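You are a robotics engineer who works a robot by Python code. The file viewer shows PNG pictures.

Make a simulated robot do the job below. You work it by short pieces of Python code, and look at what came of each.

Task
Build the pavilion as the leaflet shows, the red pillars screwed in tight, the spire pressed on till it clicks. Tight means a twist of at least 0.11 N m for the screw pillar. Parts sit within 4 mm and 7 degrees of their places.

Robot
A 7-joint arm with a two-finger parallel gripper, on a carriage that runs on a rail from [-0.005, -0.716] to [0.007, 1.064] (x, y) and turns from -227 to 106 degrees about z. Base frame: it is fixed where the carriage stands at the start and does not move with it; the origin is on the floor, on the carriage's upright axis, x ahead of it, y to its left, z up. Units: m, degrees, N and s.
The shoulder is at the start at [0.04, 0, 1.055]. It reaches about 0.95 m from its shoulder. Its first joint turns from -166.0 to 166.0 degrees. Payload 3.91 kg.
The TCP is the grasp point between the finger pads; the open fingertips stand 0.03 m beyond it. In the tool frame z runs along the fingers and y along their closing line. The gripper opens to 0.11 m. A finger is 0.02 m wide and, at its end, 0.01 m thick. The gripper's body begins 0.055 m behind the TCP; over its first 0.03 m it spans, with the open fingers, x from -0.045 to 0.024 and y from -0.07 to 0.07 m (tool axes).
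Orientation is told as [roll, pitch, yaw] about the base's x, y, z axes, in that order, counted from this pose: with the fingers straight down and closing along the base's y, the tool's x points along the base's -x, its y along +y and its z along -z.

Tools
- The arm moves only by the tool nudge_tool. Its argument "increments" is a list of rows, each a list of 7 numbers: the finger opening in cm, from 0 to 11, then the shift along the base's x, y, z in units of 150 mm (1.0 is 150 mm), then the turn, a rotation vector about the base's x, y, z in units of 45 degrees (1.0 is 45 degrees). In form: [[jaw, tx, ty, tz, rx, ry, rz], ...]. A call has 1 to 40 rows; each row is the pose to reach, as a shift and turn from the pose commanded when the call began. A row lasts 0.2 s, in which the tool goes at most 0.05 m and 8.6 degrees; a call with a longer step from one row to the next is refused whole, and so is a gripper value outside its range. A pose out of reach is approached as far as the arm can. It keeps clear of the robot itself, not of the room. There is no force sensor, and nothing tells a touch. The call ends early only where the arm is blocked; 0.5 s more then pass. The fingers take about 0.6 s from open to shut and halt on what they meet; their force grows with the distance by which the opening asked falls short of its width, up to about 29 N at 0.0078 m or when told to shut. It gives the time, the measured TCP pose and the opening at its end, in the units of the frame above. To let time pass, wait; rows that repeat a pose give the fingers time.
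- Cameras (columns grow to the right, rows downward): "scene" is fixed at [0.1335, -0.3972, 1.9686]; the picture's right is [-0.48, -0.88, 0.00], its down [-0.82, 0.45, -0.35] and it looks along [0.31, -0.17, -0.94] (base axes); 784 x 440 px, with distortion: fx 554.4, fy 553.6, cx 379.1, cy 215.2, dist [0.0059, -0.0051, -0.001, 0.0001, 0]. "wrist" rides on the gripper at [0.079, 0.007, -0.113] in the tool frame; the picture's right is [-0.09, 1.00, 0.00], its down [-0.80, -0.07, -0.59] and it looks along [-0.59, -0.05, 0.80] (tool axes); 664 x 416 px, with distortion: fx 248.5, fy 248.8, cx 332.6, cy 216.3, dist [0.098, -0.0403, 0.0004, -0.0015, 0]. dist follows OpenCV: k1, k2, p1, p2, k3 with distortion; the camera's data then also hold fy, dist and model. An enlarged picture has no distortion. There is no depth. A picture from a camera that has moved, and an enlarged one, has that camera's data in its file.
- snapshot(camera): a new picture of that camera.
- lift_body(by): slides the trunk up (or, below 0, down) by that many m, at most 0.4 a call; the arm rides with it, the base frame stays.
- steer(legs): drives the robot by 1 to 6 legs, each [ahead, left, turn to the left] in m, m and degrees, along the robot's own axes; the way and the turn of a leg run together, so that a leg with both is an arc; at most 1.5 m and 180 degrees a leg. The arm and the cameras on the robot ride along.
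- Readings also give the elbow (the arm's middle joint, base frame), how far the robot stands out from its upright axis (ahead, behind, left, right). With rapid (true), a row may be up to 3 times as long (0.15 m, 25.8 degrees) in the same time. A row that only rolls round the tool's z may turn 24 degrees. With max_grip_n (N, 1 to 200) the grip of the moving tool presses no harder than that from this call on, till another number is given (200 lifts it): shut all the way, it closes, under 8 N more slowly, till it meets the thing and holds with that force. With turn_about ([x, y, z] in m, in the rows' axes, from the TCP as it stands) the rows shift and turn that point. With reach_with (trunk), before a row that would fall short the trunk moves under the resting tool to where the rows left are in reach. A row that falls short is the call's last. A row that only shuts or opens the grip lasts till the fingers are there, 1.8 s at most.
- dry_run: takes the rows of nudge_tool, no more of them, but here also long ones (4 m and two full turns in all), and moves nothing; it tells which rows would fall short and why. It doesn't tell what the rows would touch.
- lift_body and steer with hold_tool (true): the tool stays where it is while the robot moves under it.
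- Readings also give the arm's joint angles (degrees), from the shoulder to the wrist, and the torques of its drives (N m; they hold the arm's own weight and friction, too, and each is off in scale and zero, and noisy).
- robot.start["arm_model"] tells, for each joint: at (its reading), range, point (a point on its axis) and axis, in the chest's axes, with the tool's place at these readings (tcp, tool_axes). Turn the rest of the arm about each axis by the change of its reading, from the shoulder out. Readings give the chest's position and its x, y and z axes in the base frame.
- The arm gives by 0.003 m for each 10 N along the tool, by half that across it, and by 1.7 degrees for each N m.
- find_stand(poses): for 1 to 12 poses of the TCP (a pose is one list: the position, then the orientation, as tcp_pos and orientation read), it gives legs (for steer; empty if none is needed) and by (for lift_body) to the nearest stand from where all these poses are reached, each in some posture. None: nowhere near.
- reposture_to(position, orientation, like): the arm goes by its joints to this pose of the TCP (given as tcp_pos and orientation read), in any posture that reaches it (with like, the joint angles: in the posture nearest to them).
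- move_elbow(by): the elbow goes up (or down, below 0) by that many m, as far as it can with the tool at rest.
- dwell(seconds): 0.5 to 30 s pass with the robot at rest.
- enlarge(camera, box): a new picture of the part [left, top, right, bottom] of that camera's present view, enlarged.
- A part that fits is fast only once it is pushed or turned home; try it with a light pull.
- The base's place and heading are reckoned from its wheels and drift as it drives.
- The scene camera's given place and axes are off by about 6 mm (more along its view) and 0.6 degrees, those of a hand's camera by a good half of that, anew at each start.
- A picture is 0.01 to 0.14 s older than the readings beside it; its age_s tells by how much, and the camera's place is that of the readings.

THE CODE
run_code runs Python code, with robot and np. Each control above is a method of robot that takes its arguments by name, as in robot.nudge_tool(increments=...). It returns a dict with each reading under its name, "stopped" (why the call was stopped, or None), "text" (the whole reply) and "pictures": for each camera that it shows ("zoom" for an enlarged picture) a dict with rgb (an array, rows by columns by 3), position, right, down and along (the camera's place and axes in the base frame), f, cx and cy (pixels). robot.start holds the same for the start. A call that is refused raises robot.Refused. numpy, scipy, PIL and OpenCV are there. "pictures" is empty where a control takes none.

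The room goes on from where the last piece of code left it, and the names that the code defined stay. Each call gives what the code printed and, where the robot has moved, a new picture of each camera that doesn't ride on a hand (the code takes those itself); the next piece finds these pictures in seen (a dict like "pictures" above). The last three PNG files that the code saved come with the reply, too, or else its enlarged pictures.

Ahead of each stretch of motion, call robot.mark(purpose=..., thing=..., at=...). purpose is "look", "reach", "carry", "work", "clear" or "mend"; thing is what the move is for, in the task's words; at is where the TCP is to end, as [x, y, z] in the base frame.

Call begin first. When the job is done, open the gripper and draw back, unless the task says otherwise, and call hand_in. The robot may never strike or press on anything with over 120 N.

Request:
begin()

```text
The code runs in /workdir/runs/start0.
time: 0.0
tcp_pos: [-0.0699, -0.4097, 1.2016]
orientation: [0.1, 0.1, -0.1]
finger_gap: 0.11
joint angles: [86.7, 4.1, -19.6, 96.0, 1.4, 80.1, -106.4]
joint torques: [-0.9, -12.24, 0.85, -8.4, -0.08, -0.01, -0.24]
elbow: [0.0305, -0.0634, 1.4332]
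trunk travel left (down, up): [-0.5, 0.09]
robot x, y, heading: [-0.0002, 0.0006, -0.1]
stands out: [0.209, 0.209, 1.275, 0.927]
chest position: [0.001, 0.0001, 1.0549]
chest axes: [[1.0, 0.0, 0.0], [0.0, 1.0, 0.0], [0.0, 0.0, 1.0]]
at 0 s; pictures: scene
```

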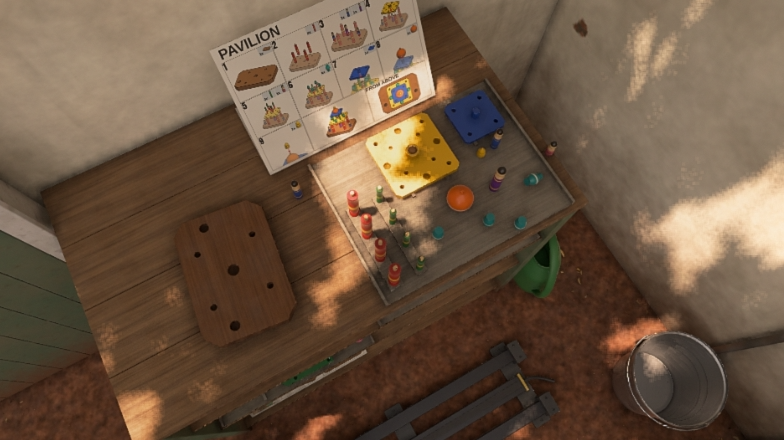

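```python
from PIL import Image
import cv2
print(robot.start.keys())
print({k:v for k,v in robot.start.items() if k not in ('pictures',)})
def save(p,name):
    Image.fromarray(np.asarray(p['rgb']).astype(np.uint8)).save(name)
r=robot.enlarge(camera='scene',box=[205,0,445,180])
print(r['text']); z=r['pictures']['zoom']; print({k:(v if k!='rgb' else v.shape) for k,v in z.items()})
save(z,'leaf.png')
```

```text
dict_keys(['stopped', 'text', 'time', 'tcp_pos', 'orientation', 'finger_gap', 'joint angles', 'joint torques', 'elbow', 'trunk travel left (down, up)', 'robot x, y, heading', 'stands out', 'chest position', 'chest axes', 'pictures', 'arm_model'])
{'stopped': None, 'text': 'time: 0.0\ntcp_pos: [-0.0699, -0.4097, 1.2016]\norientation: [0.1, 0.1, -0.1]\nfinger_gap: 0.11\njoint angles: [86.7, 4.1, -19.6, 96.0, 1.4, 80.1, -106.4]\njoint torques: [-0.9, -12.24, 0.85, -8.4, -0.08, -0.01, -0.24]\nelbow: [0.0305, -0.0634, 1.4332]\ntrunk travel left (down, up): [-0.5, 0.09]\nrobot x, y, heading: [-0.0002, 0.0006, -0.1]\nstands out: [0.209, 0.209, 1.275, 0.927]\nchest position: [0.001, 0.0001, 1.0549]\nchest axes: [[1.0, 0.0, 0.0], [0.0, 1.0, 0.0], [0.0, 0.0, 1.0]]', 'time': 0.0, 'tcp_pos': [-0.0699, -0.4097, 1.2016], 'orientation': [0.1, 0.1, -0.1], 'finger_gap': 0.11, 'joint angles': [86.7, 4.1, -19.6, 96.0, 1.4, 80.1, -106.4], 'joint torques': [-0.9, -12.24, 0.85, -8.4, -0.08, -0.01, -0.24], 'elbow': [0.0305, -0.0634, 1.4332], 'trunk travel left (down, up)': [-0.5, 0.09], 'robot x, y, heading': [-0.0002, 0.0006, -0.1], 'stands out': [0.209, 0.209, 1.275, 0.927], 'chest position': [0.001, 0.0001, 1.0549], 'chest axes': [[1.0, 0.0, 0.0], [0.0, 1.0, 0.0], [0.0, 0.0, 1.0]], 'arm_model': {'at': [86.65, 4.12, -19.56, 96.03, 1.41, 80.09, -106.41], 'range': [[-164.0, 164.0], [-84.0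, 118.0], [-147.0, 147.0], [2.0, 147.0], [-164.0, 164.0], [-115.0, 115.0], [-172.0, 172.0]], 'point': [[0.04, 0.0, -0.16], [0.04, 0.0, 0.0], [0.0405, -0.0082, 0.1137], [0.031, -0.0635, 0.3765], [-0.002, -0.1788, 0.3939], [-0.0701, -0.4101, 0.3517], [-0.0701, -0.4101, 0.2817]], 'axis': [[0.0, 0.0, -1.0], [0.9983, 0.0584, 0.0], [0.0042, -0.0717, 0.9974], [0.9602, -0.2784, -0.0241], [-0.2783, -0.945, -0.172], [0.9593, -0.2825, 0.0001], [0.0001, -0.0001, -1.0]], 'slides': [False, False, False, False, False, False, False], 'tcp': [-0.0701, -0.4102, 0.1467], 'tool_axes': [[-1.0, 0.0, -0.0001], [0.0, 1.0, -0.0001], [0.0001, -0.0001, -1.0]]}}
2.46 times; it has an f, cx and cy of its own
{'position': array([ 0.1335, -0.3972,  1.9686]), 'right': array([-0.4753, -0.8798,  0.    ]), 'down': array([-0.8237,  0.445 , -0.3514]), 'along': array([ 0.3092, -0.167 , -0.9362]), 'f': 1366.5, 'cx': 525.1, 'cy': 530.0, 'age_s': 0.085, 'rgb': (443, 784, 3)}
at 0 s; pictures: leaf.png
```

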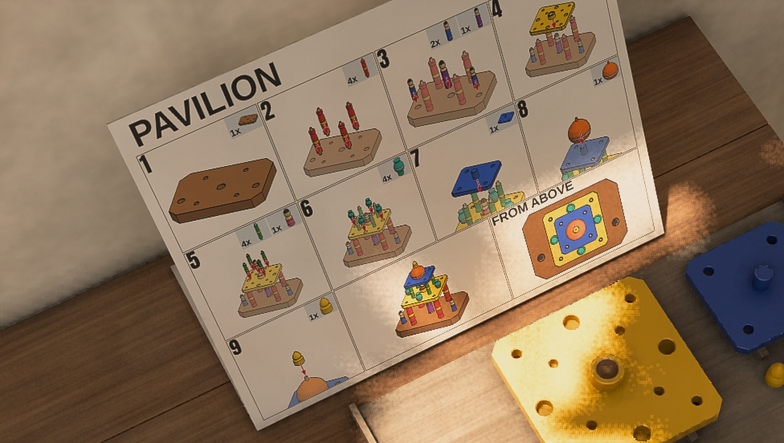

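```python
def zoom(box,name,cam='scene',up=1):
    r=robot.enlarge(camera=cam,box=box); z=r['pictures']['zoom']
    im=Image.fromarray(np.asarray(z['rgb']).astype(np.uint8))
    if up!=1: im=im.resize((int(im.width*up),int(im.height*up)),Image.LANCZOS)
    im.save(name); print(r['text'],z['rgb'].shape)
    return z
z=zoom([215,25,335,95],'a.png',up=1.6)
z=zoom([315,0,435,65],'b.png',up=1.6)
z=zoom([235,75,355,145],'c.png',up=1.6)
```

```text
6.34 times; it has an f, cx and cy of its own (443, 784, 3)
6.54 times; it has an f, cx and cy of its own (443, 784, 3)
6.34 times; it has an f, cx and cy of its own (443, 784, 3)
at 0 s; pictures: a.png, b.png, c.png
```

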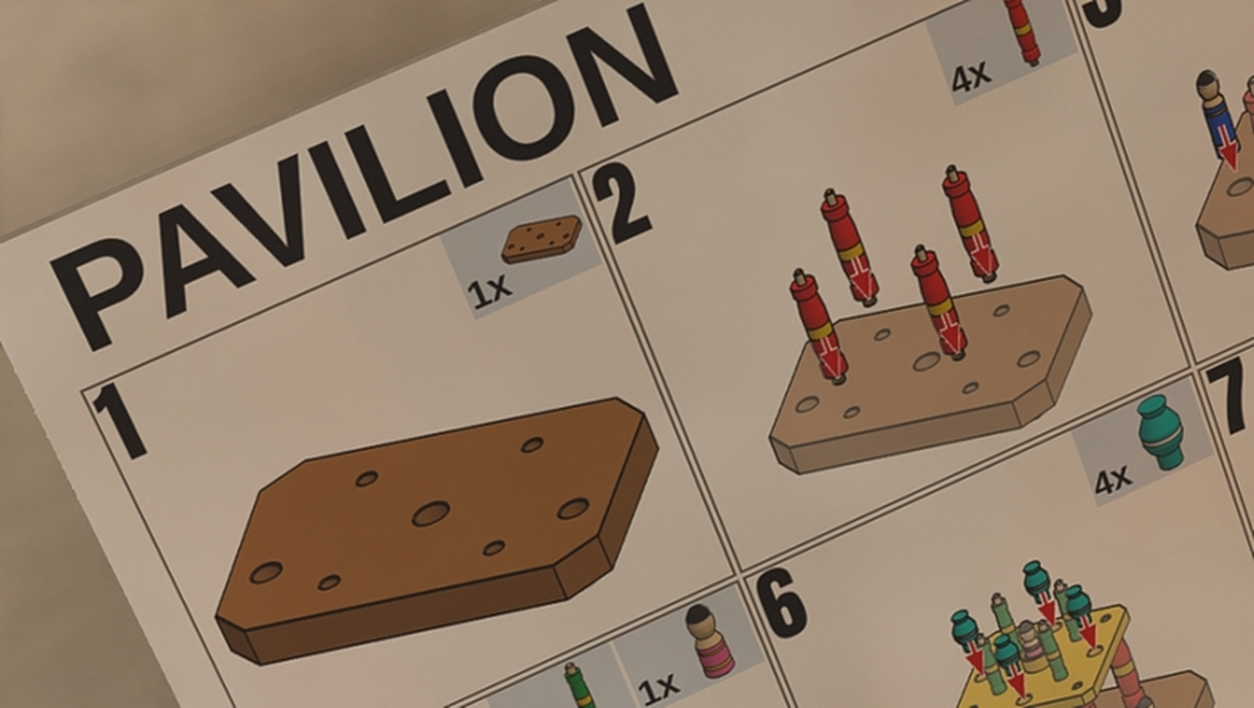

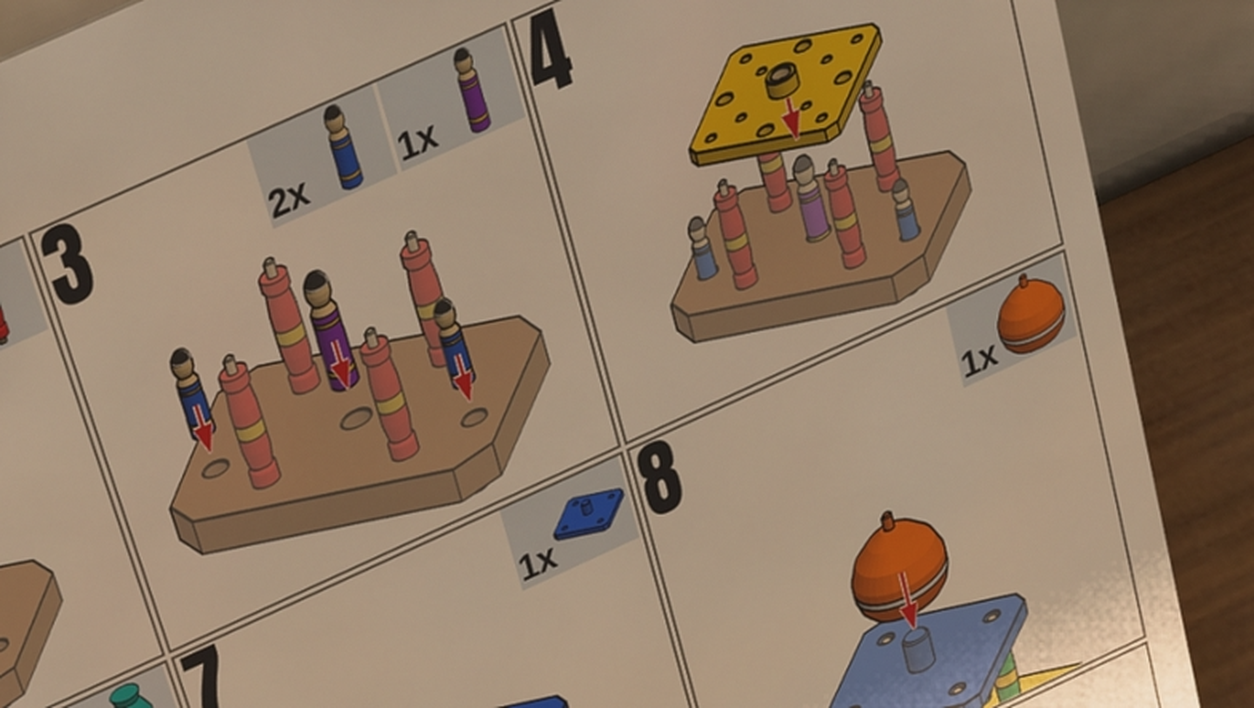

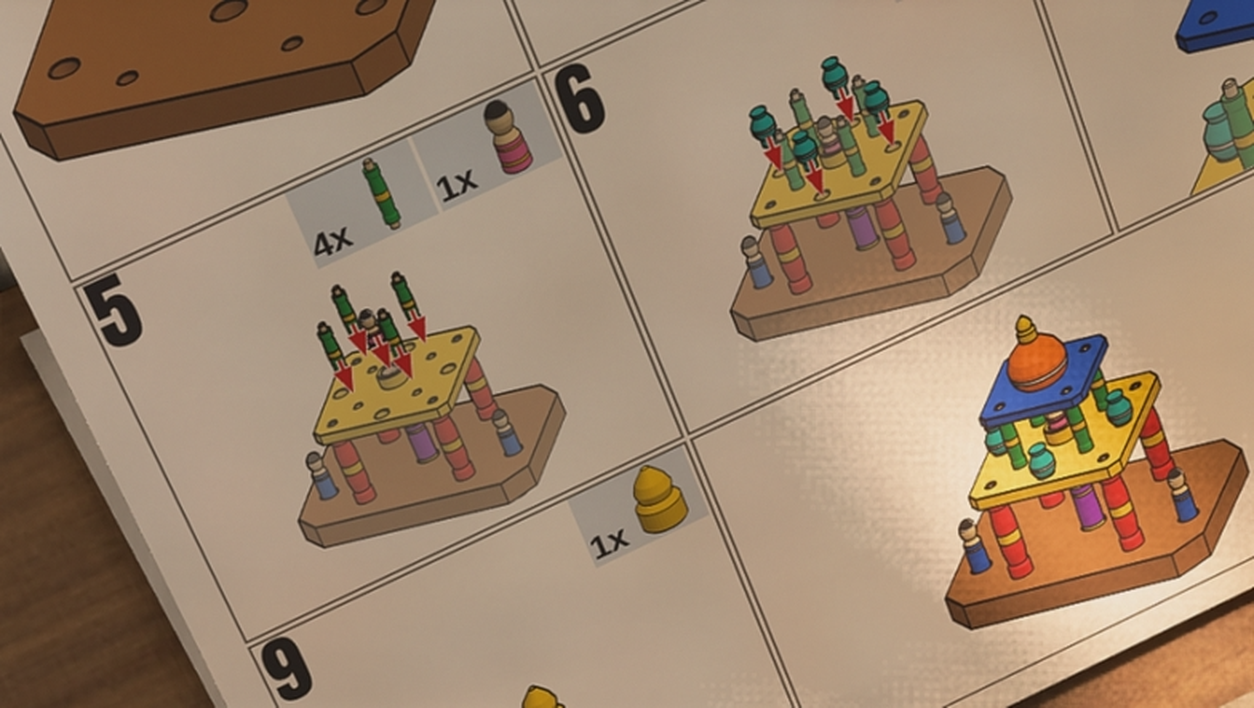

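```python
z=zoom([330,45,450,120],'a.png',up=1.6)
z=zoom([255,105,375,175],'b.png',up=1.6)
z=zoom([170,190,310,350],'c.png',up=1.6)
```

```text
5.92 times; it has an f, cx and cy of its own (443, 784, 3)
6.33 times; it has an f, cx and cy of its own (443, 784, 3)
2.77 times; it has an f, cx and cy of its own (443, 784, 3)
at 0 s; pictures: a.png, b.png, c.png
```

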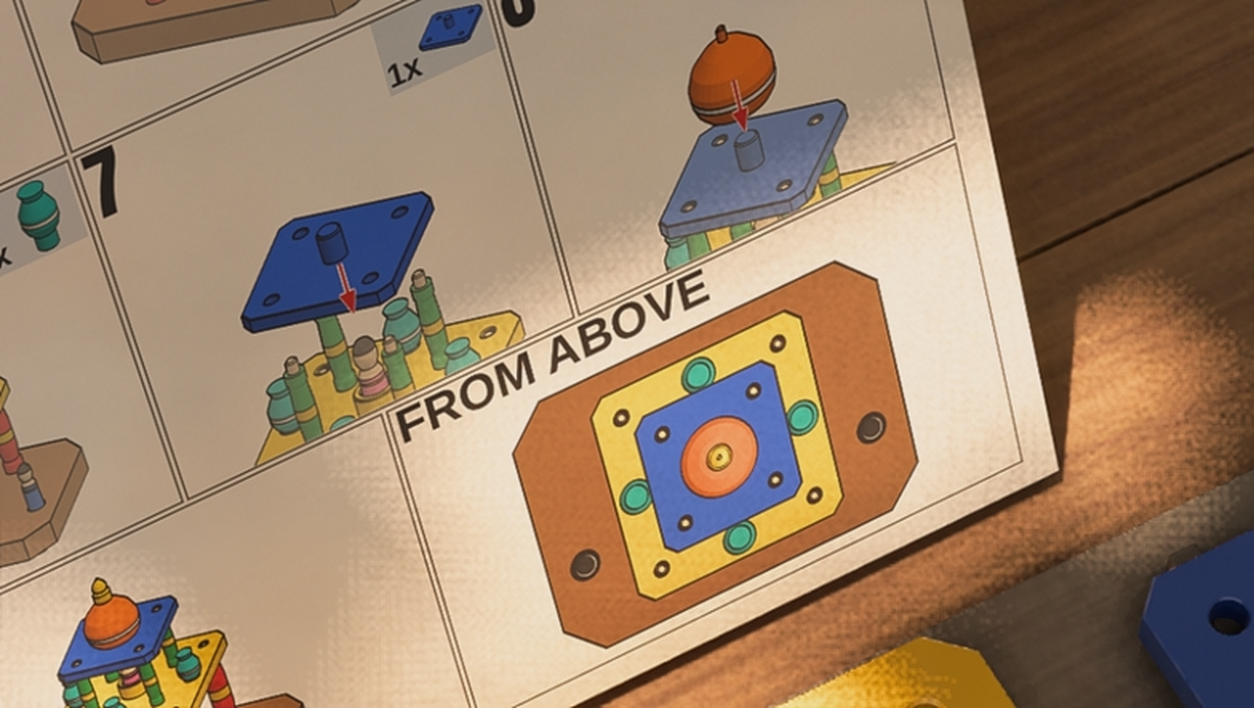

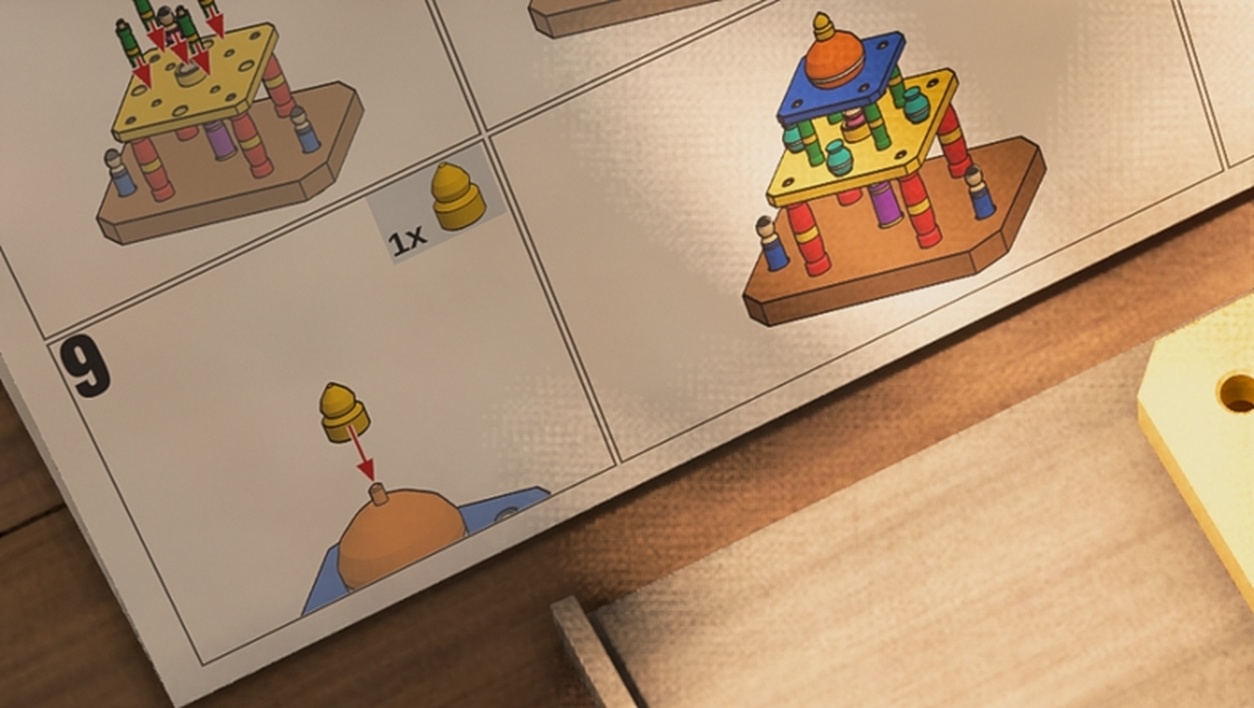

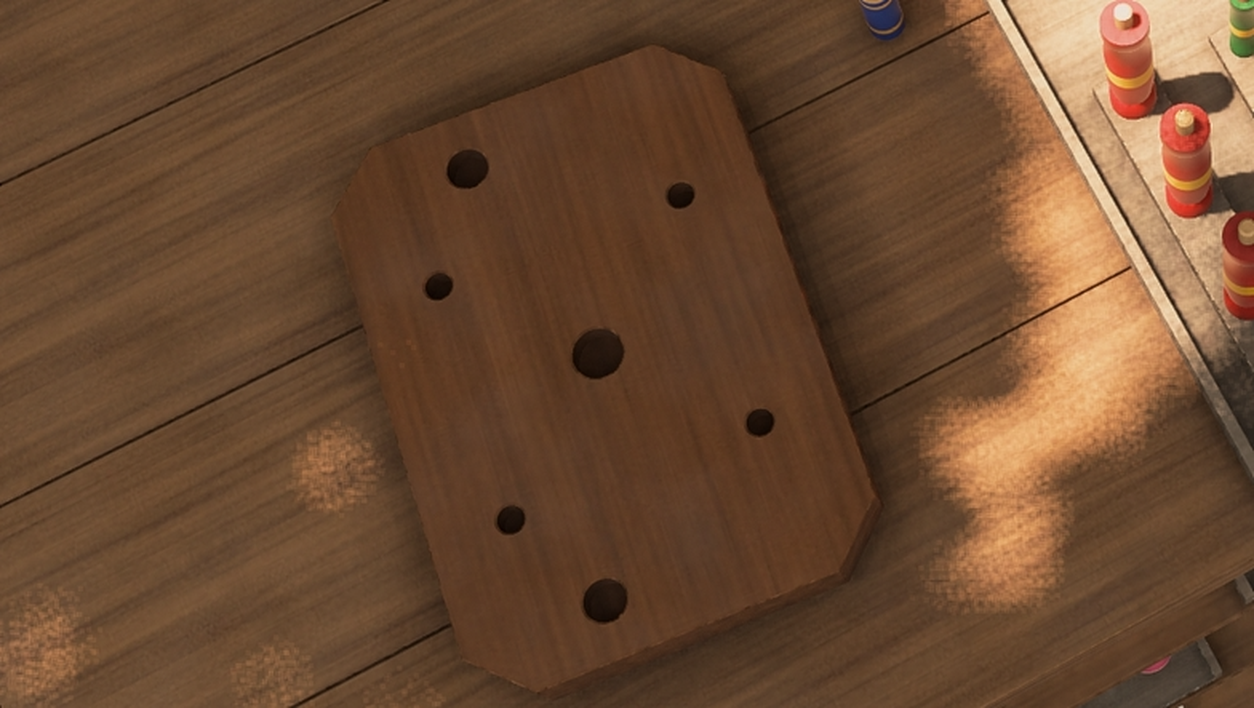

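```python
z=zoom([330,180,450,300],'a.png',up=1.6)
z=zoom([420,150,570,250],'b.png',up=1.6)
z=zoom([360,80,520,200],'c.png',up=1.6)
```

```text
3.69 times; it has an f, cx and cy of its own (443, 784, 3)
4.43 times; it has an f, cx and cy of its own (443, 784, 3)
3.69 times; it has an f, cx and cy of its own (443, 784, 3)
at 0 s; pictures: a.png, b.png, c.png
```

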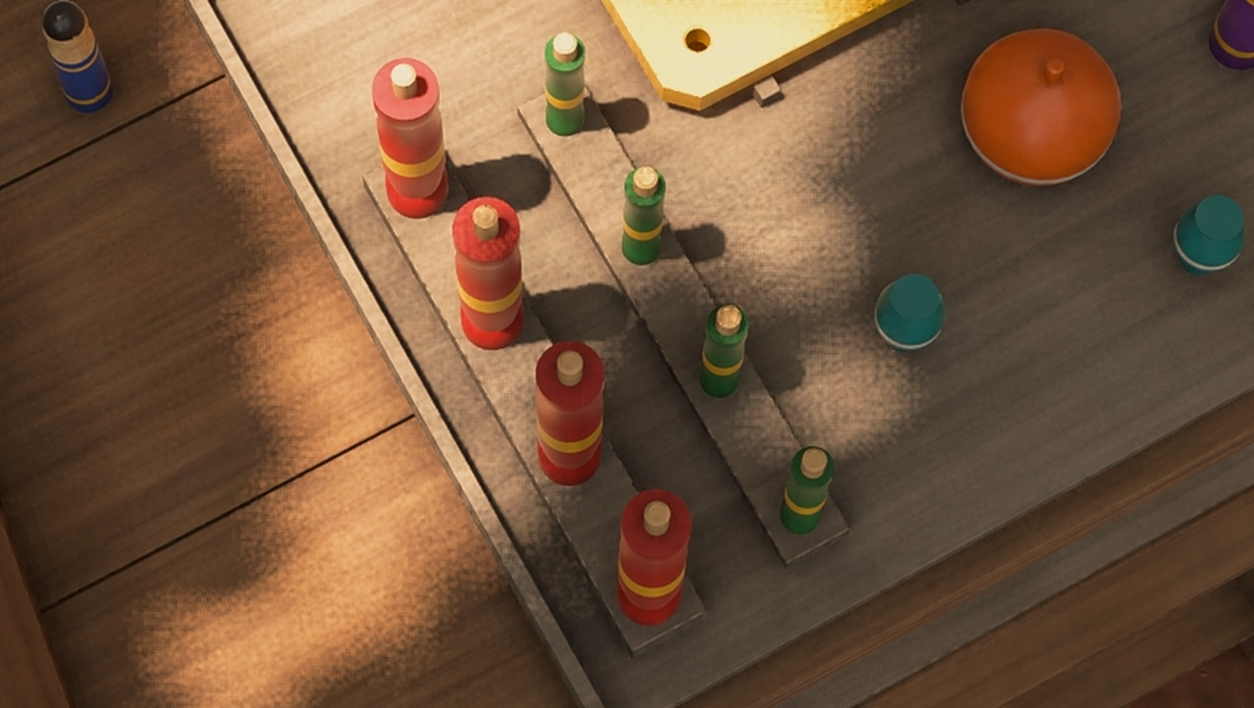

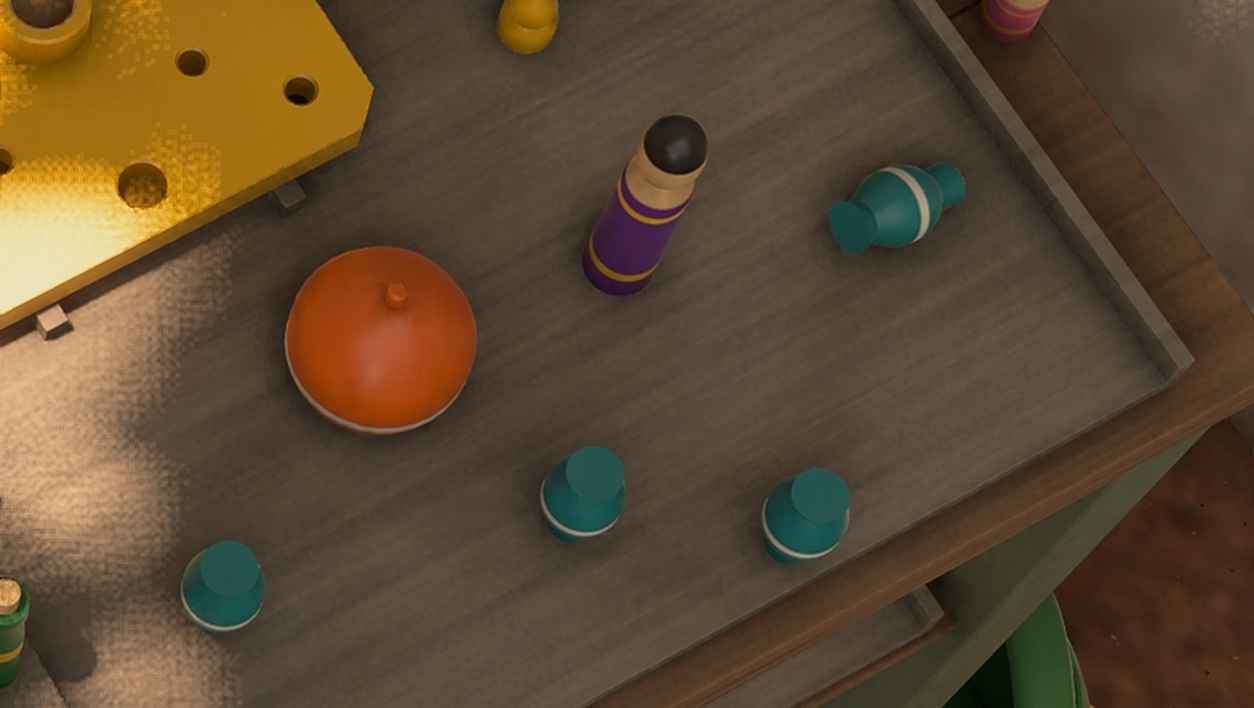

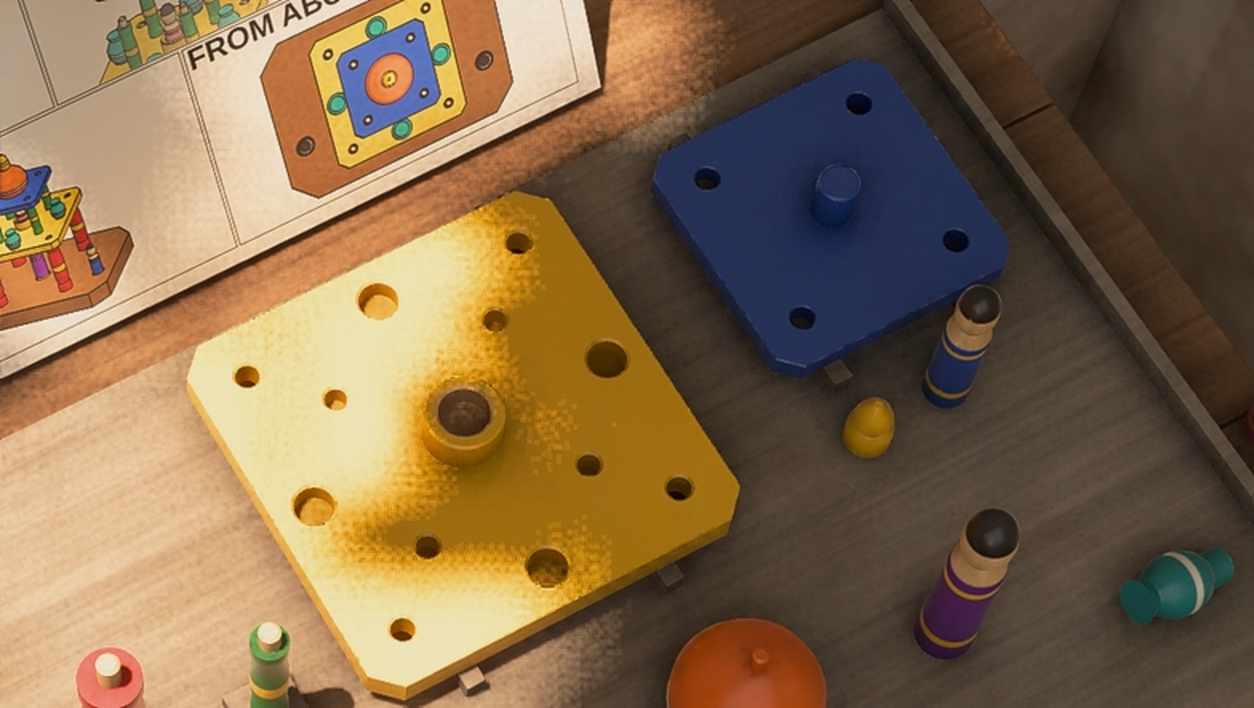

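```python
z=zoom([500,125,590,200],'a.png',up=1.6)
z=zoom([230,300,440,440],'b.png',up=1.6)
r=robot.snapshot(camera='wrist'); w=r['pictures']['wrist']; print({k:(v if k!='rgb' else v.shape) for k,v in w.items()})
Image.fromarray(w['rgb']).resize((1328,832),Image.LANCZOS).save('c.png')
s0=robot.start['pictures']['scene']; print({k:(v if k!='rgb' else v.shape) for k,v in s0.items()})
```

```text
5.90 times; it has an f, cx and cy of its own (443, 784, 3)
3.16 times; it has an f, cx and cy of its own (443, 784, 3)
{'position': array([-0.1486, -0.4022,  1.3137]), 'right': array([ 8.840e-02,  9.961e-01, -3.000e-04]), 'down': array([ 0.8014, -0.0709,  0.5939]), 'along': array([ 0.5915, -0.0526, -0.8045]), 'f': 248.5, 'cx': 332.6, 'cy': 216.3, 'fy': 248.8, 'dist': array([ 0.098 , -0.0403,  0.0004, -0.0015,  0.    ]), 'model': 'radial', 'age_s': 0.044, 'rgb': (416, 664, 3)}
{'position': array([ 0.1335, -0.3972,  1.9686]), 'right': array([-0.4753, -0.8798,  0.    ]), 'down': array([-0.8237,  0.445 , -0.3514]), 'along': array([ 0.3092, -0.167 , -0.9362]), 'f': 554.4, 'cx': 379.1, 'cy': 215.2, 'fy': 553.6, 'dist': array([ 0.0059, -0.0051, -0.001 ,  0.0001,  0.    ]), 'model': 'radial', 'age_s': 0.085, 'rgb': (440, 784, 3)}
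at 0 s; pictures: a.png, b.png, c.png
```

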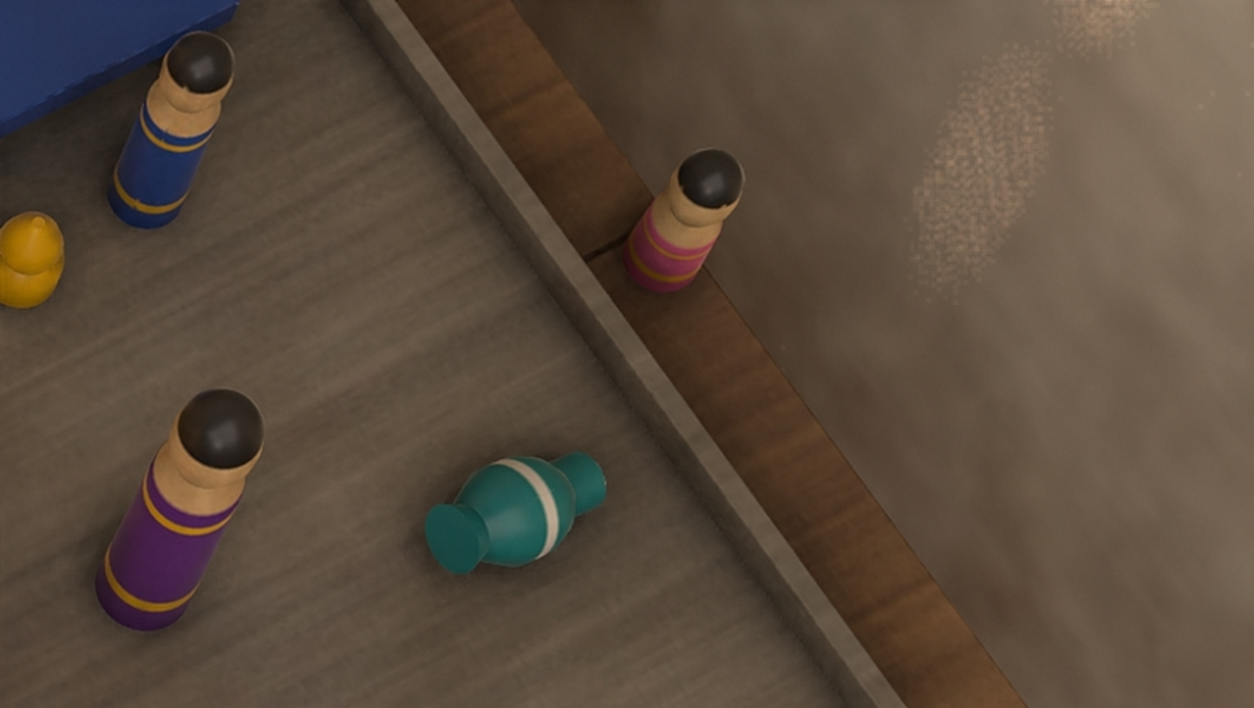

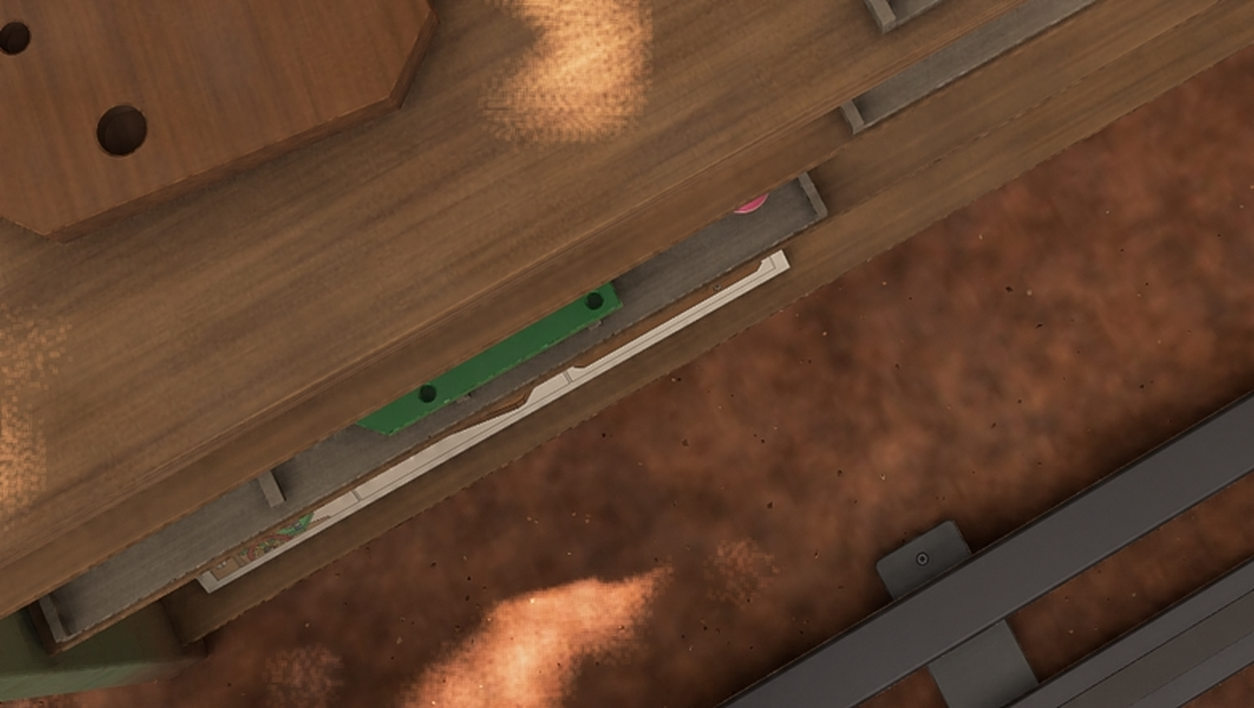

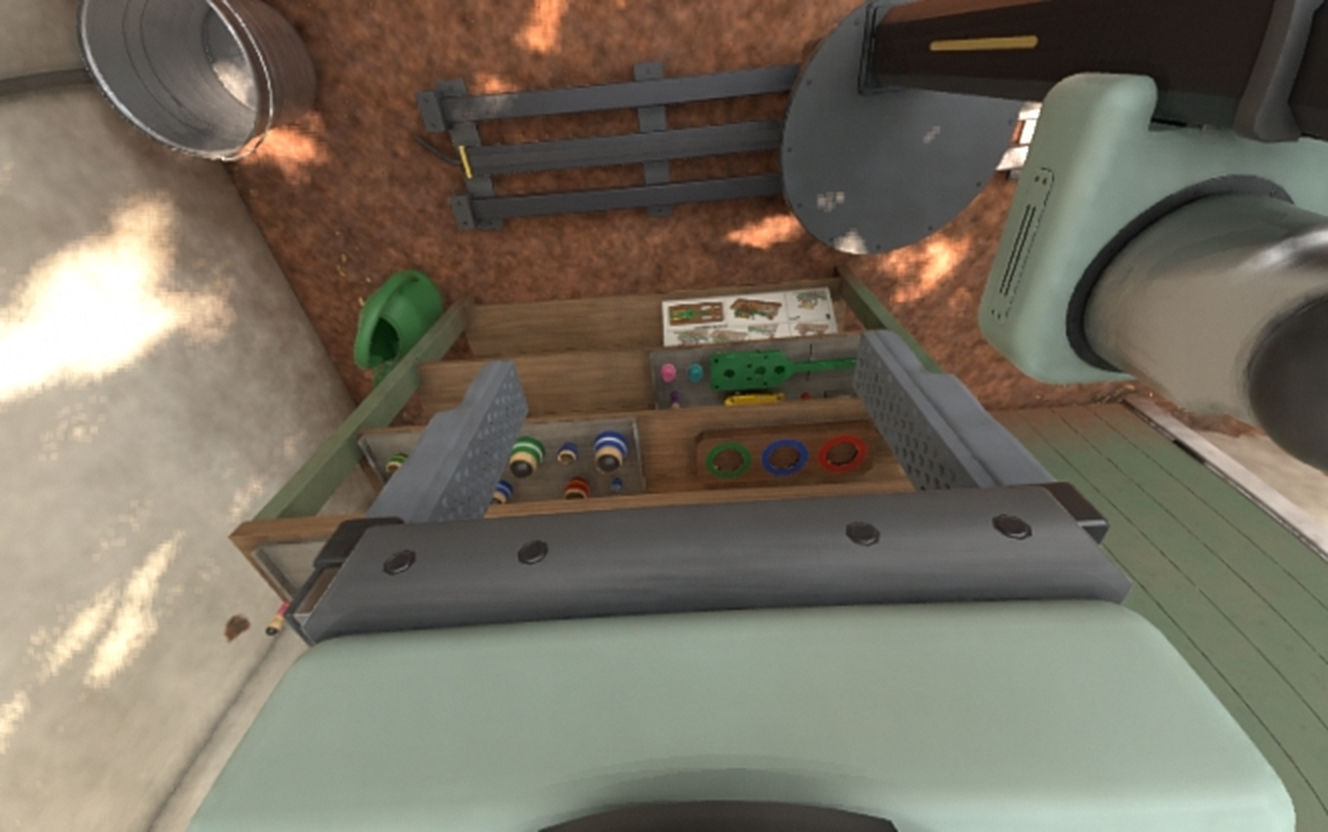

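```python
from scipy.spatial.transform import Rotation as Rot
from scipy.optimize import least_squares
def camR(p): 
    R=np.array([p['right'],p['down'],p['along']],float).T
    U,_,Vt=np.linalg.svd(R); return U@Vt
def Kof(p): return np.array([[p['f'],0,p['cx']],[0,p.get('fy',p['f']),p['cy']],[0,0,1.]])
def distof(p): return np.array(p['dist'],float) if 'dist' in p and p['dist'] is not None else np.zeros(5)
def raycam(p,uv):
    x=cv2.undistortPointsIter(np.array([[uv]],float),Kof(p),distof(p),None,None,(cv2.TERM_CRITERIA_COUNT|cv2.TERM_CRITERIA_EPS,50,1e-10))[0,0]
    return np.array([x[0],x[1],1.])
def ray(p,uv):
    d=camR(p)@raycam(p,uv); return np.array(p['position'],float),d/np.linalg.norm(d)
def onz(p,uv,z):
    o,d=ray(p,uv); return o+d*(z-o[2])/d[2]
def proj(p,X):
    X=np.atleast_2d(X).astype(float); Xc=(X-np.array(p['position']))@camR(p)
    return cv2.projectPoints(Xc,np.zeros(3),np.zeros(3),Kof(p),distof(p))[0][:,0]
def tri(rays):
    A=np.zeros((3,3));b=np.zeros(3)
    for o,d in rays:
        M=np.eye(3)-np.outer(d,d);A+=M;b+=M@o
    X=np.linalg.solve(A,b)
    return X,[np.linalg.norm((np.eye(3)-np.outer(d,d))@(X-o)) for o,d in rays]
w0=w
np.set_printoptions(precision=4,suppress=True,linewidth=160)
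zw=zoom([100,250,180,325],'a.png',cam='wrist',up=1.6)
zs=zoom([520,130,600,225],'b.png',up=1.6)
print(tri([ray(w0,(115.5,268.5)),ray(s0,(586,203))]))
```

```text
5.74 times; it has an f, cx and cy of its own (415, 664, 3)
4.66 times; it has an f, cx and cy of its own (443, 784, 3)
(array([ 0.3139, -1.0087,  0.8461]), [np.float64(0.0015346536964123134), np.float64(0.0015346536964124424)])
at 0 s; pictures: a.png, b.png
```

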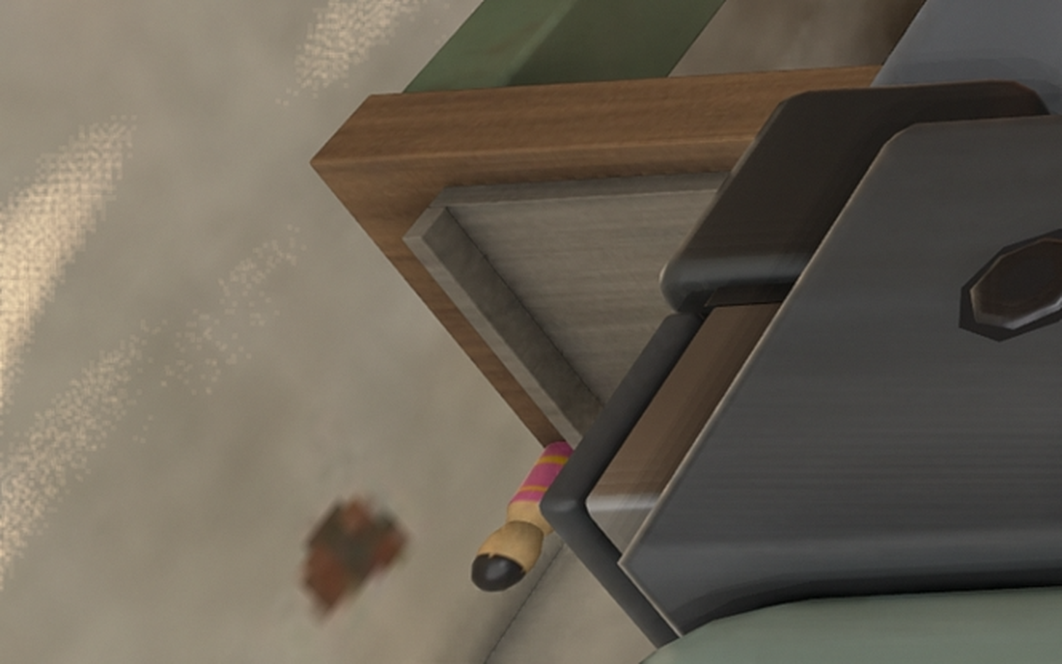

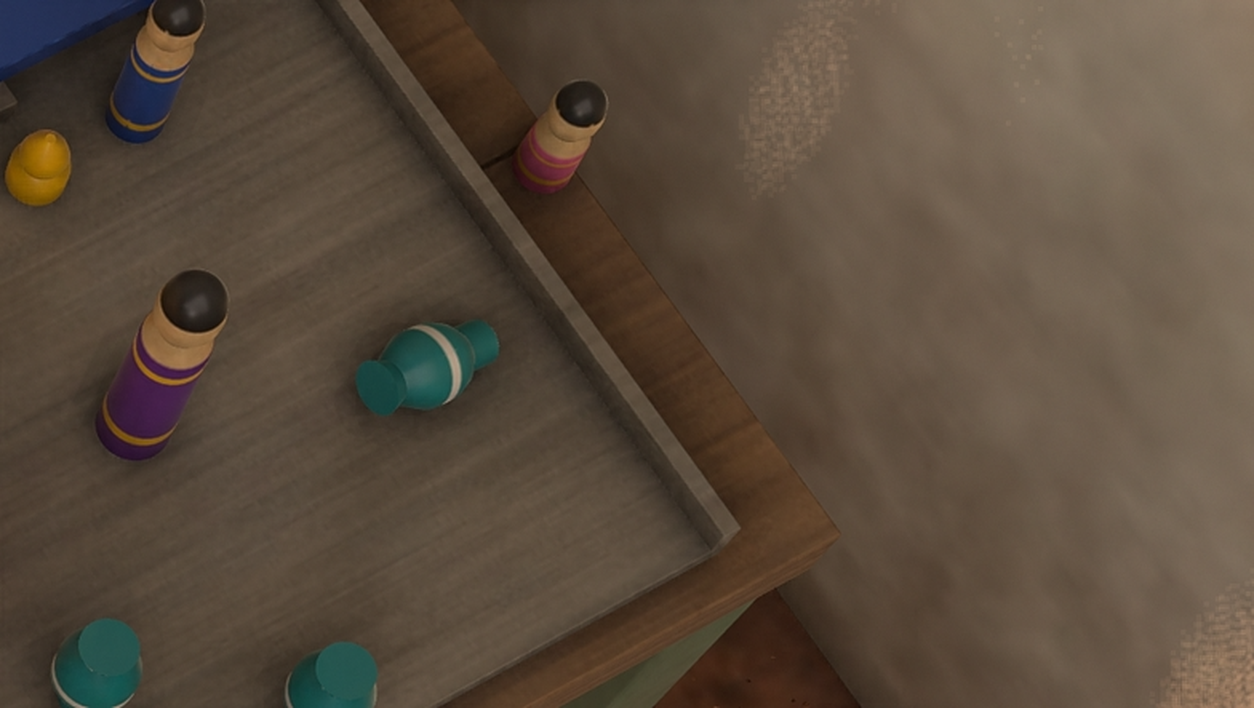

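```python
def U(uv,up=1.6): return ((uv[0]+0.5)/up-0.5,(uv[1]+0.5)/up-0.5)
print(tri([ray(zw,U((311,162))),ray(zs,U((840,535)))]))
print(tri([ray(zw,U((403,239))),ray(zs,U((741,528)))]))
print(tri([ray(zw,U((497,567))),ray(zs,U((582,104)))]))
zt=0.85
for n,uv,h in [('base c',(233.5,270),.025),('h1',(251.7,234.5),.025),('h2',(197.3,254.7),.025),('h3',(213.7,307.5),.025),('h4',(269.8,285.7),.025),('f1',(203.8,228),.025),('f2',(235,325.5),.025),
  ('red1',(354,213),.01),('red2',(367,235),.01),('red3',(380.5,259),.01),('red4',(394,283),.01),('g1',(380,201),.01),('g4',(420,268),.01),('blue1',(298,197),0),('blue2',(495,147),0),('purple',(495.5,188),0),('pink',(548,153),0),
  ('yellow',(412,153),.02),('roof',(474,116),.02),('dome',(460,198),.02),('spire',(481,154),0),('v1',(438,235),0),('v2',(488,221),0),('v3',(519,224),0),('vl',(533,179),.01),
  ('leafL',(272,173),0),('leafR',(436,97),0),('tblFL',(133,440),0),('tblBL',(41,190),0),('tblBR',(446,7),0),('tblFR',(586,203),0)]:
    print(n,onz(s0,uv,zt+h))
```

```text
(array([ 0.315 , -1.0156,  0.8443]), [np.float64(0.0003782259501459529), np.float64(0.000378225950145783)])
(array([ 0.3269, -0.9794,  0.8663]), [np.float64(1.6612339930983044e-05), np.float64(1.661233993060367e-05)])
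(array([ 0.4541, -1.0048,  0.8905]), [np.float64(0.0010121476191044846), np.float64(0.0010121476191041659)])
base c [ 0.5304 -0.2755  0.875 ]
h1 [ 0.5828 -0.3388  0.875 ]
h2 [ 0.5955 -0.2229  0.875 ]
h3 [ 0.4782 -0.2107  0.875 ]
h4 [ 0.4657 -0.3268  0.875 ]
f1 [ 0.6434 -0.2566  0.875 ]
f2 [ 0.4253 -0.2338  0.875 ]
red1 [ 0.5296 -0.5501  0.86  ]
red2 [ 0.4725 -0.5513  0.86  ]
red3 [ 0.4127 -0.5513  0.86  ]
red4 [ 0.3548 -0.5513  0.86  ]
g1 [ 0.5275 -0.6122  0.86  ]
g4 [ 0.357  -0.6138  0.86  ]
blue1 [ 0.6244 -0.4613  0.85  ]
blue2 [ 0.5234 -0.9053  0.85  ]
purple [ 0.4376 -0.8518  0.85  ]
pink [ 0.4539 -1.0018  0.85  ]
yellow [ 0.5911 -0.727   0.87  ]
roof [ 0.6056 -0.8968  0.87  ]
dome [ 0.4486 -0.7643  0.87  ]
spire [ 0.5235 -0.8681  0.85  ]
v1 [ 0.4037 -0.6855  0.85  ]
v2 [ 0.3801 -0.796   0.85  ]
v3 [ 0.3427 -0.8507  0.85  ]
vl [ 0.414  -0.9315  0.86  ]
leafL [ 0.7038 -0.4353  0.85  ]
leafR [ 0.6999 -0.8546  0.85  ]
tblFL [0.3258 0.0218 0.85  ]
tblBL [0.9062 0.0266 0.85  ]
tblBR [ 0.9138 -1.0092  0.85  ]
tblFR [ 0.3142 -1.0053  0.85  ]
at 0 s; pictures: none, as the robot has not moved
```

```python
for uv in [(571,216),(600,270),(640,330)]: print('wall foot',onz(s0,uv,0))
print(onz(w0,(112,85),0),onz(w0,(160,180),0))
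r=robot.snapshot(camera='scene'); print(r.keys()); print(r['text'])
print(robot.find_stand(poses=[[0.643,-0.257,0.93,0,0,0],[0.454,-1.0,0.9,0,0,0],[0.606,-0.897,0.9,0,0,0],[0.355,-0.55,0.95,0,0,0],[0.53,-0.275,1.15,0,0,0]]))
for uv in [(211,50),(300,8),(418,0)]: 
    for z in (1.0,1.05,1.1,1.15): print(uv,onz(s0,uv,z))
```

```text
wall foot [ 0.4351 -1.3862  0.    ]
wall foot [ 0.2112 -1.3565  0.    ]
wall foot [-0.0326 -1.3499  0.    ]
[-0.0079 -1.4181  0.    ] [ 0.4726 -1.4498  0.    ]
dict_keys(['stopped', 'text', 'taken', 'pictures'])
taken
{'stopped': None, 'text': 'legs: [[-0.0037, -0.5317, 0.0]]\nby: 0.0', 'legs': [[-0.0037, -0.5317, 0.0]], 'by': 0.0, 'pictures': {}}
(211, 50) [ 0.947  -0.4358  1.    ]
(211, 50) [ 0.905  -0.4338  1.05  ]
(211, 50) [ 0.863  -0.4318  1.1   ]
(211, 50) [ 0.821  -0.4298  1.15  ]
(300, 8) [ 0.9573 -0.6474  1.    ]
(300, 8) [ 0.9148 -0.6344  1.05  ]
(300, 8) [ 0.8722 -0.6215  1.1   ]
(300, 8) [ 0.8297 -0.6086  1.15  ]
(418, 0) [ 0.8546 -0.8831  1.    ]
(418, 0) [ 0.8173 -0.858   1.05  ]
(418, 0) [ 0.7801 -0.8329  1.1   ]
(418, 0) [ 0.7429 -0.8079  1.15  ]
at 0 s; pictures: scene
```

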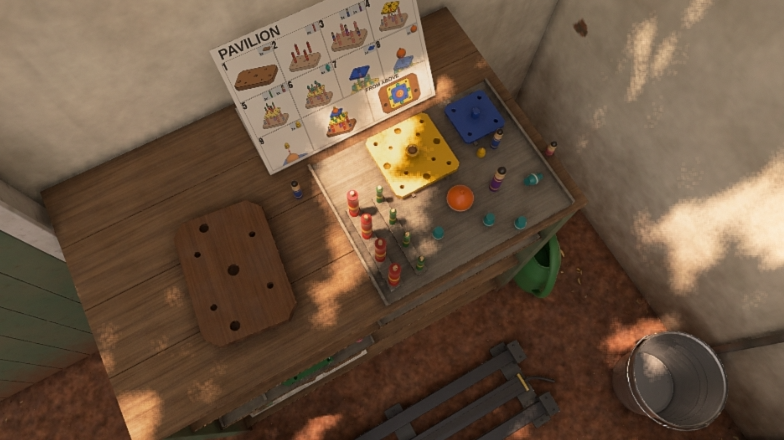

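```python
import pickle,os,time
def mosaic(cam,box,S=6.0,p0=None):
    # undistorted mosaic of box at S times
    W,H=(784,440) if cam=='scene' else (664,416)
    tw,th=W/S,H/S
    f0,cx0,cy0=(554.4,379.1,215.2) if cam=='scene' else (248.5,332.6,216.3)
    l,t,r_,b=box
    f=f0*S; cx=(cx0-l)*S; cy=(cy0-t)*S
    OW,OH=int((r_-l)*S),int((b-t)*S)
    acc=np.zeros((OH,OW,3),np.float32); wt=np.zeros((OH,OW),np.float32)
    nx=max(1,int(np.ceil((r_-l-tw)/(tw*0.88)-1e-6))+1); ny=max(1,int(np.ceil((b-t-th)/(th*0.85)-1e-6))+1)
    xs=np.linspace(l,r_-tw,nx) if nx>1 else [(l+r_-tw)/2]; ys=np.linspace(t,b-th,ny) if ny>1 else [(t+b-th)/2]
    for x in xs:
        for y in ys:
            x=min(max(x,0),W-tw); y=min(max(y,0),H-th)
            z=robot.enlarge(camera=cam,box=[float(x),float(y),float(x+tw),float(y+th)])['pictures']['zoom']
            s=f/z['f']; M=np.array([[s,0,cx-s*z['cx']],[0,s,cy-s*z['cy']]])
            h,w_=z['rgb'].shape[:2]
            ww=np.minimum.outer(np.minimum(np.arange(h),np.arange(h)[::-1]),np.minimum(np.arange(w_),np.arange(w_)[::-1])).astype(np.float32)
            ww=np.clip(ww-1,0,20)
            a=cv2.warpAffine(z['rgb'].astype(np.float32),M,(OW,OH),flags=cv2.INTER_CUBIC,borderMode=cv2.BORDER_REPLICATE)
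            m=cv2.warpAffine(ww,M,(OW,OH))
            acc+=a*m[...,None]; wt+=m
    img=np.clip(acc/np.maximum(wt,1e-6)[...,None],0,255).astype(np.uint8)
    return dict(rgb=img,position=z['position'],right=z['right'],down=z['down'],along=z['along'],f=f,cx=cx,cy=cy)
t0=time.time()
SM=mosaic('scene',[165,70,595,355])
print(time.time()-t0,SM['rgb'].shape)
pickle.dump(SM,open('SM.pkl','wb'))
Image.fromarray(SM['rgb']).resize((1290,855),Image.LANCZOS).save('a.png')
```

```text
35.09546971321106 (1710, 2580, 3)
at 0 s; pictures: a.png
```

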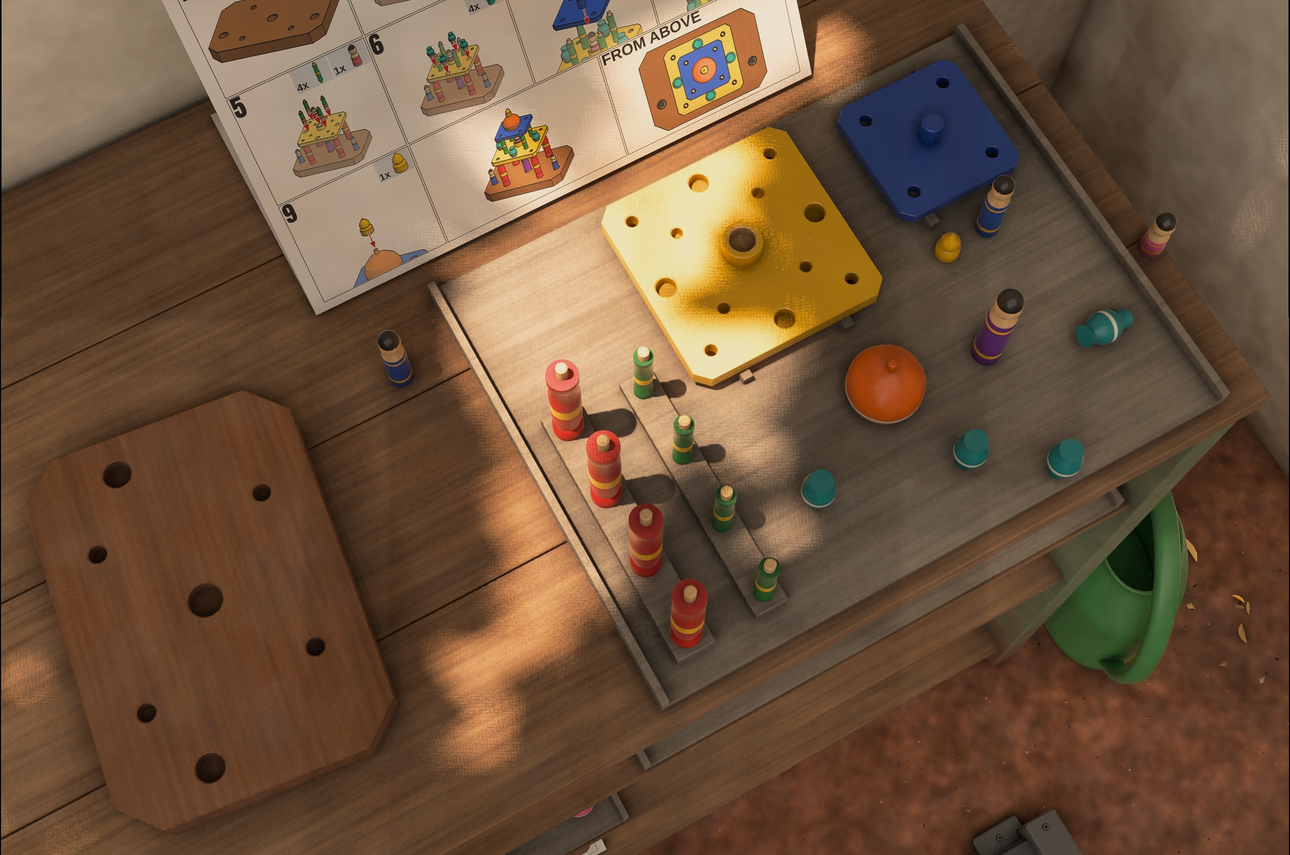

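```python
R0=np.diag([-1.,1.,-1.])
def Rof(o): return Rot.from_euler('xyz',o,degrees=True).as_matrix()@R0
def oof(R): return Rot.from_matrix(R@R0.T).as_euler('xyz',degrees=True)
LOG=[]
def note(r):
    global last
    last=r; LOG.append({k:v for k,v in r.items() if k!='pictures'})
    print('t',r['time'],'p',r['tcp_pos'],'o',r['orientation'],'gap',r['finger_gap'],'stop',r['stopped']); print('  q',r['joint angles'],'tau',r['joint torques'])
    return r
robot.mark(purpose='reach',thing='red pillar',at=[0.355,-0.551,0.95])
r=note(robot.steer(legs=[[-0.0037,-0.55,0.0]])); print(r['text']); print(r['pictures'].keys())
```

```text
t 3.2 p [-0.076, -0.9553, 1.2027] o [0.1, 0.0, -0.3] gap 0.11 stop None
  q [86.7, 4.1, -19.6, 96.0, 1.4, 80.1, -106.4] tau [-1.08, -12.34, 0.88, -8.04, -0.06, -0.06, -0.2]
time: 3.2
tcp_pos: [-0.076, -0.9553, 1.2027]
orientation: [0.1, 0.0, -0.3]
finger_gap: 0.11
joint angles: [86.7, 4.1, -19.6, 96.0, 1.4, 80.1, -106.4]
joint torques: [-1.08, -12.34, 0.88, -8.04, -0.06, -0.06, -0.2]
elbow: [0.0265, -0.6107, 1.4309]
trunk travel left (down, up): [-0.5, 0.09]
robot x, y, heading: [-0.0017, -0.5448, 0.0]
stands out: [0.209, 0.209, 1.821, 0.48]
chest position: [-0.0036, -0.5459, 1.0551]
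chest axes: [[1.0, -0.0048, 0.0], [0.0048, 1.0, -0.0003], [0.0, 0.0003, 1.0]]
dict_keys([])
at 3 s; pictures: scene
```

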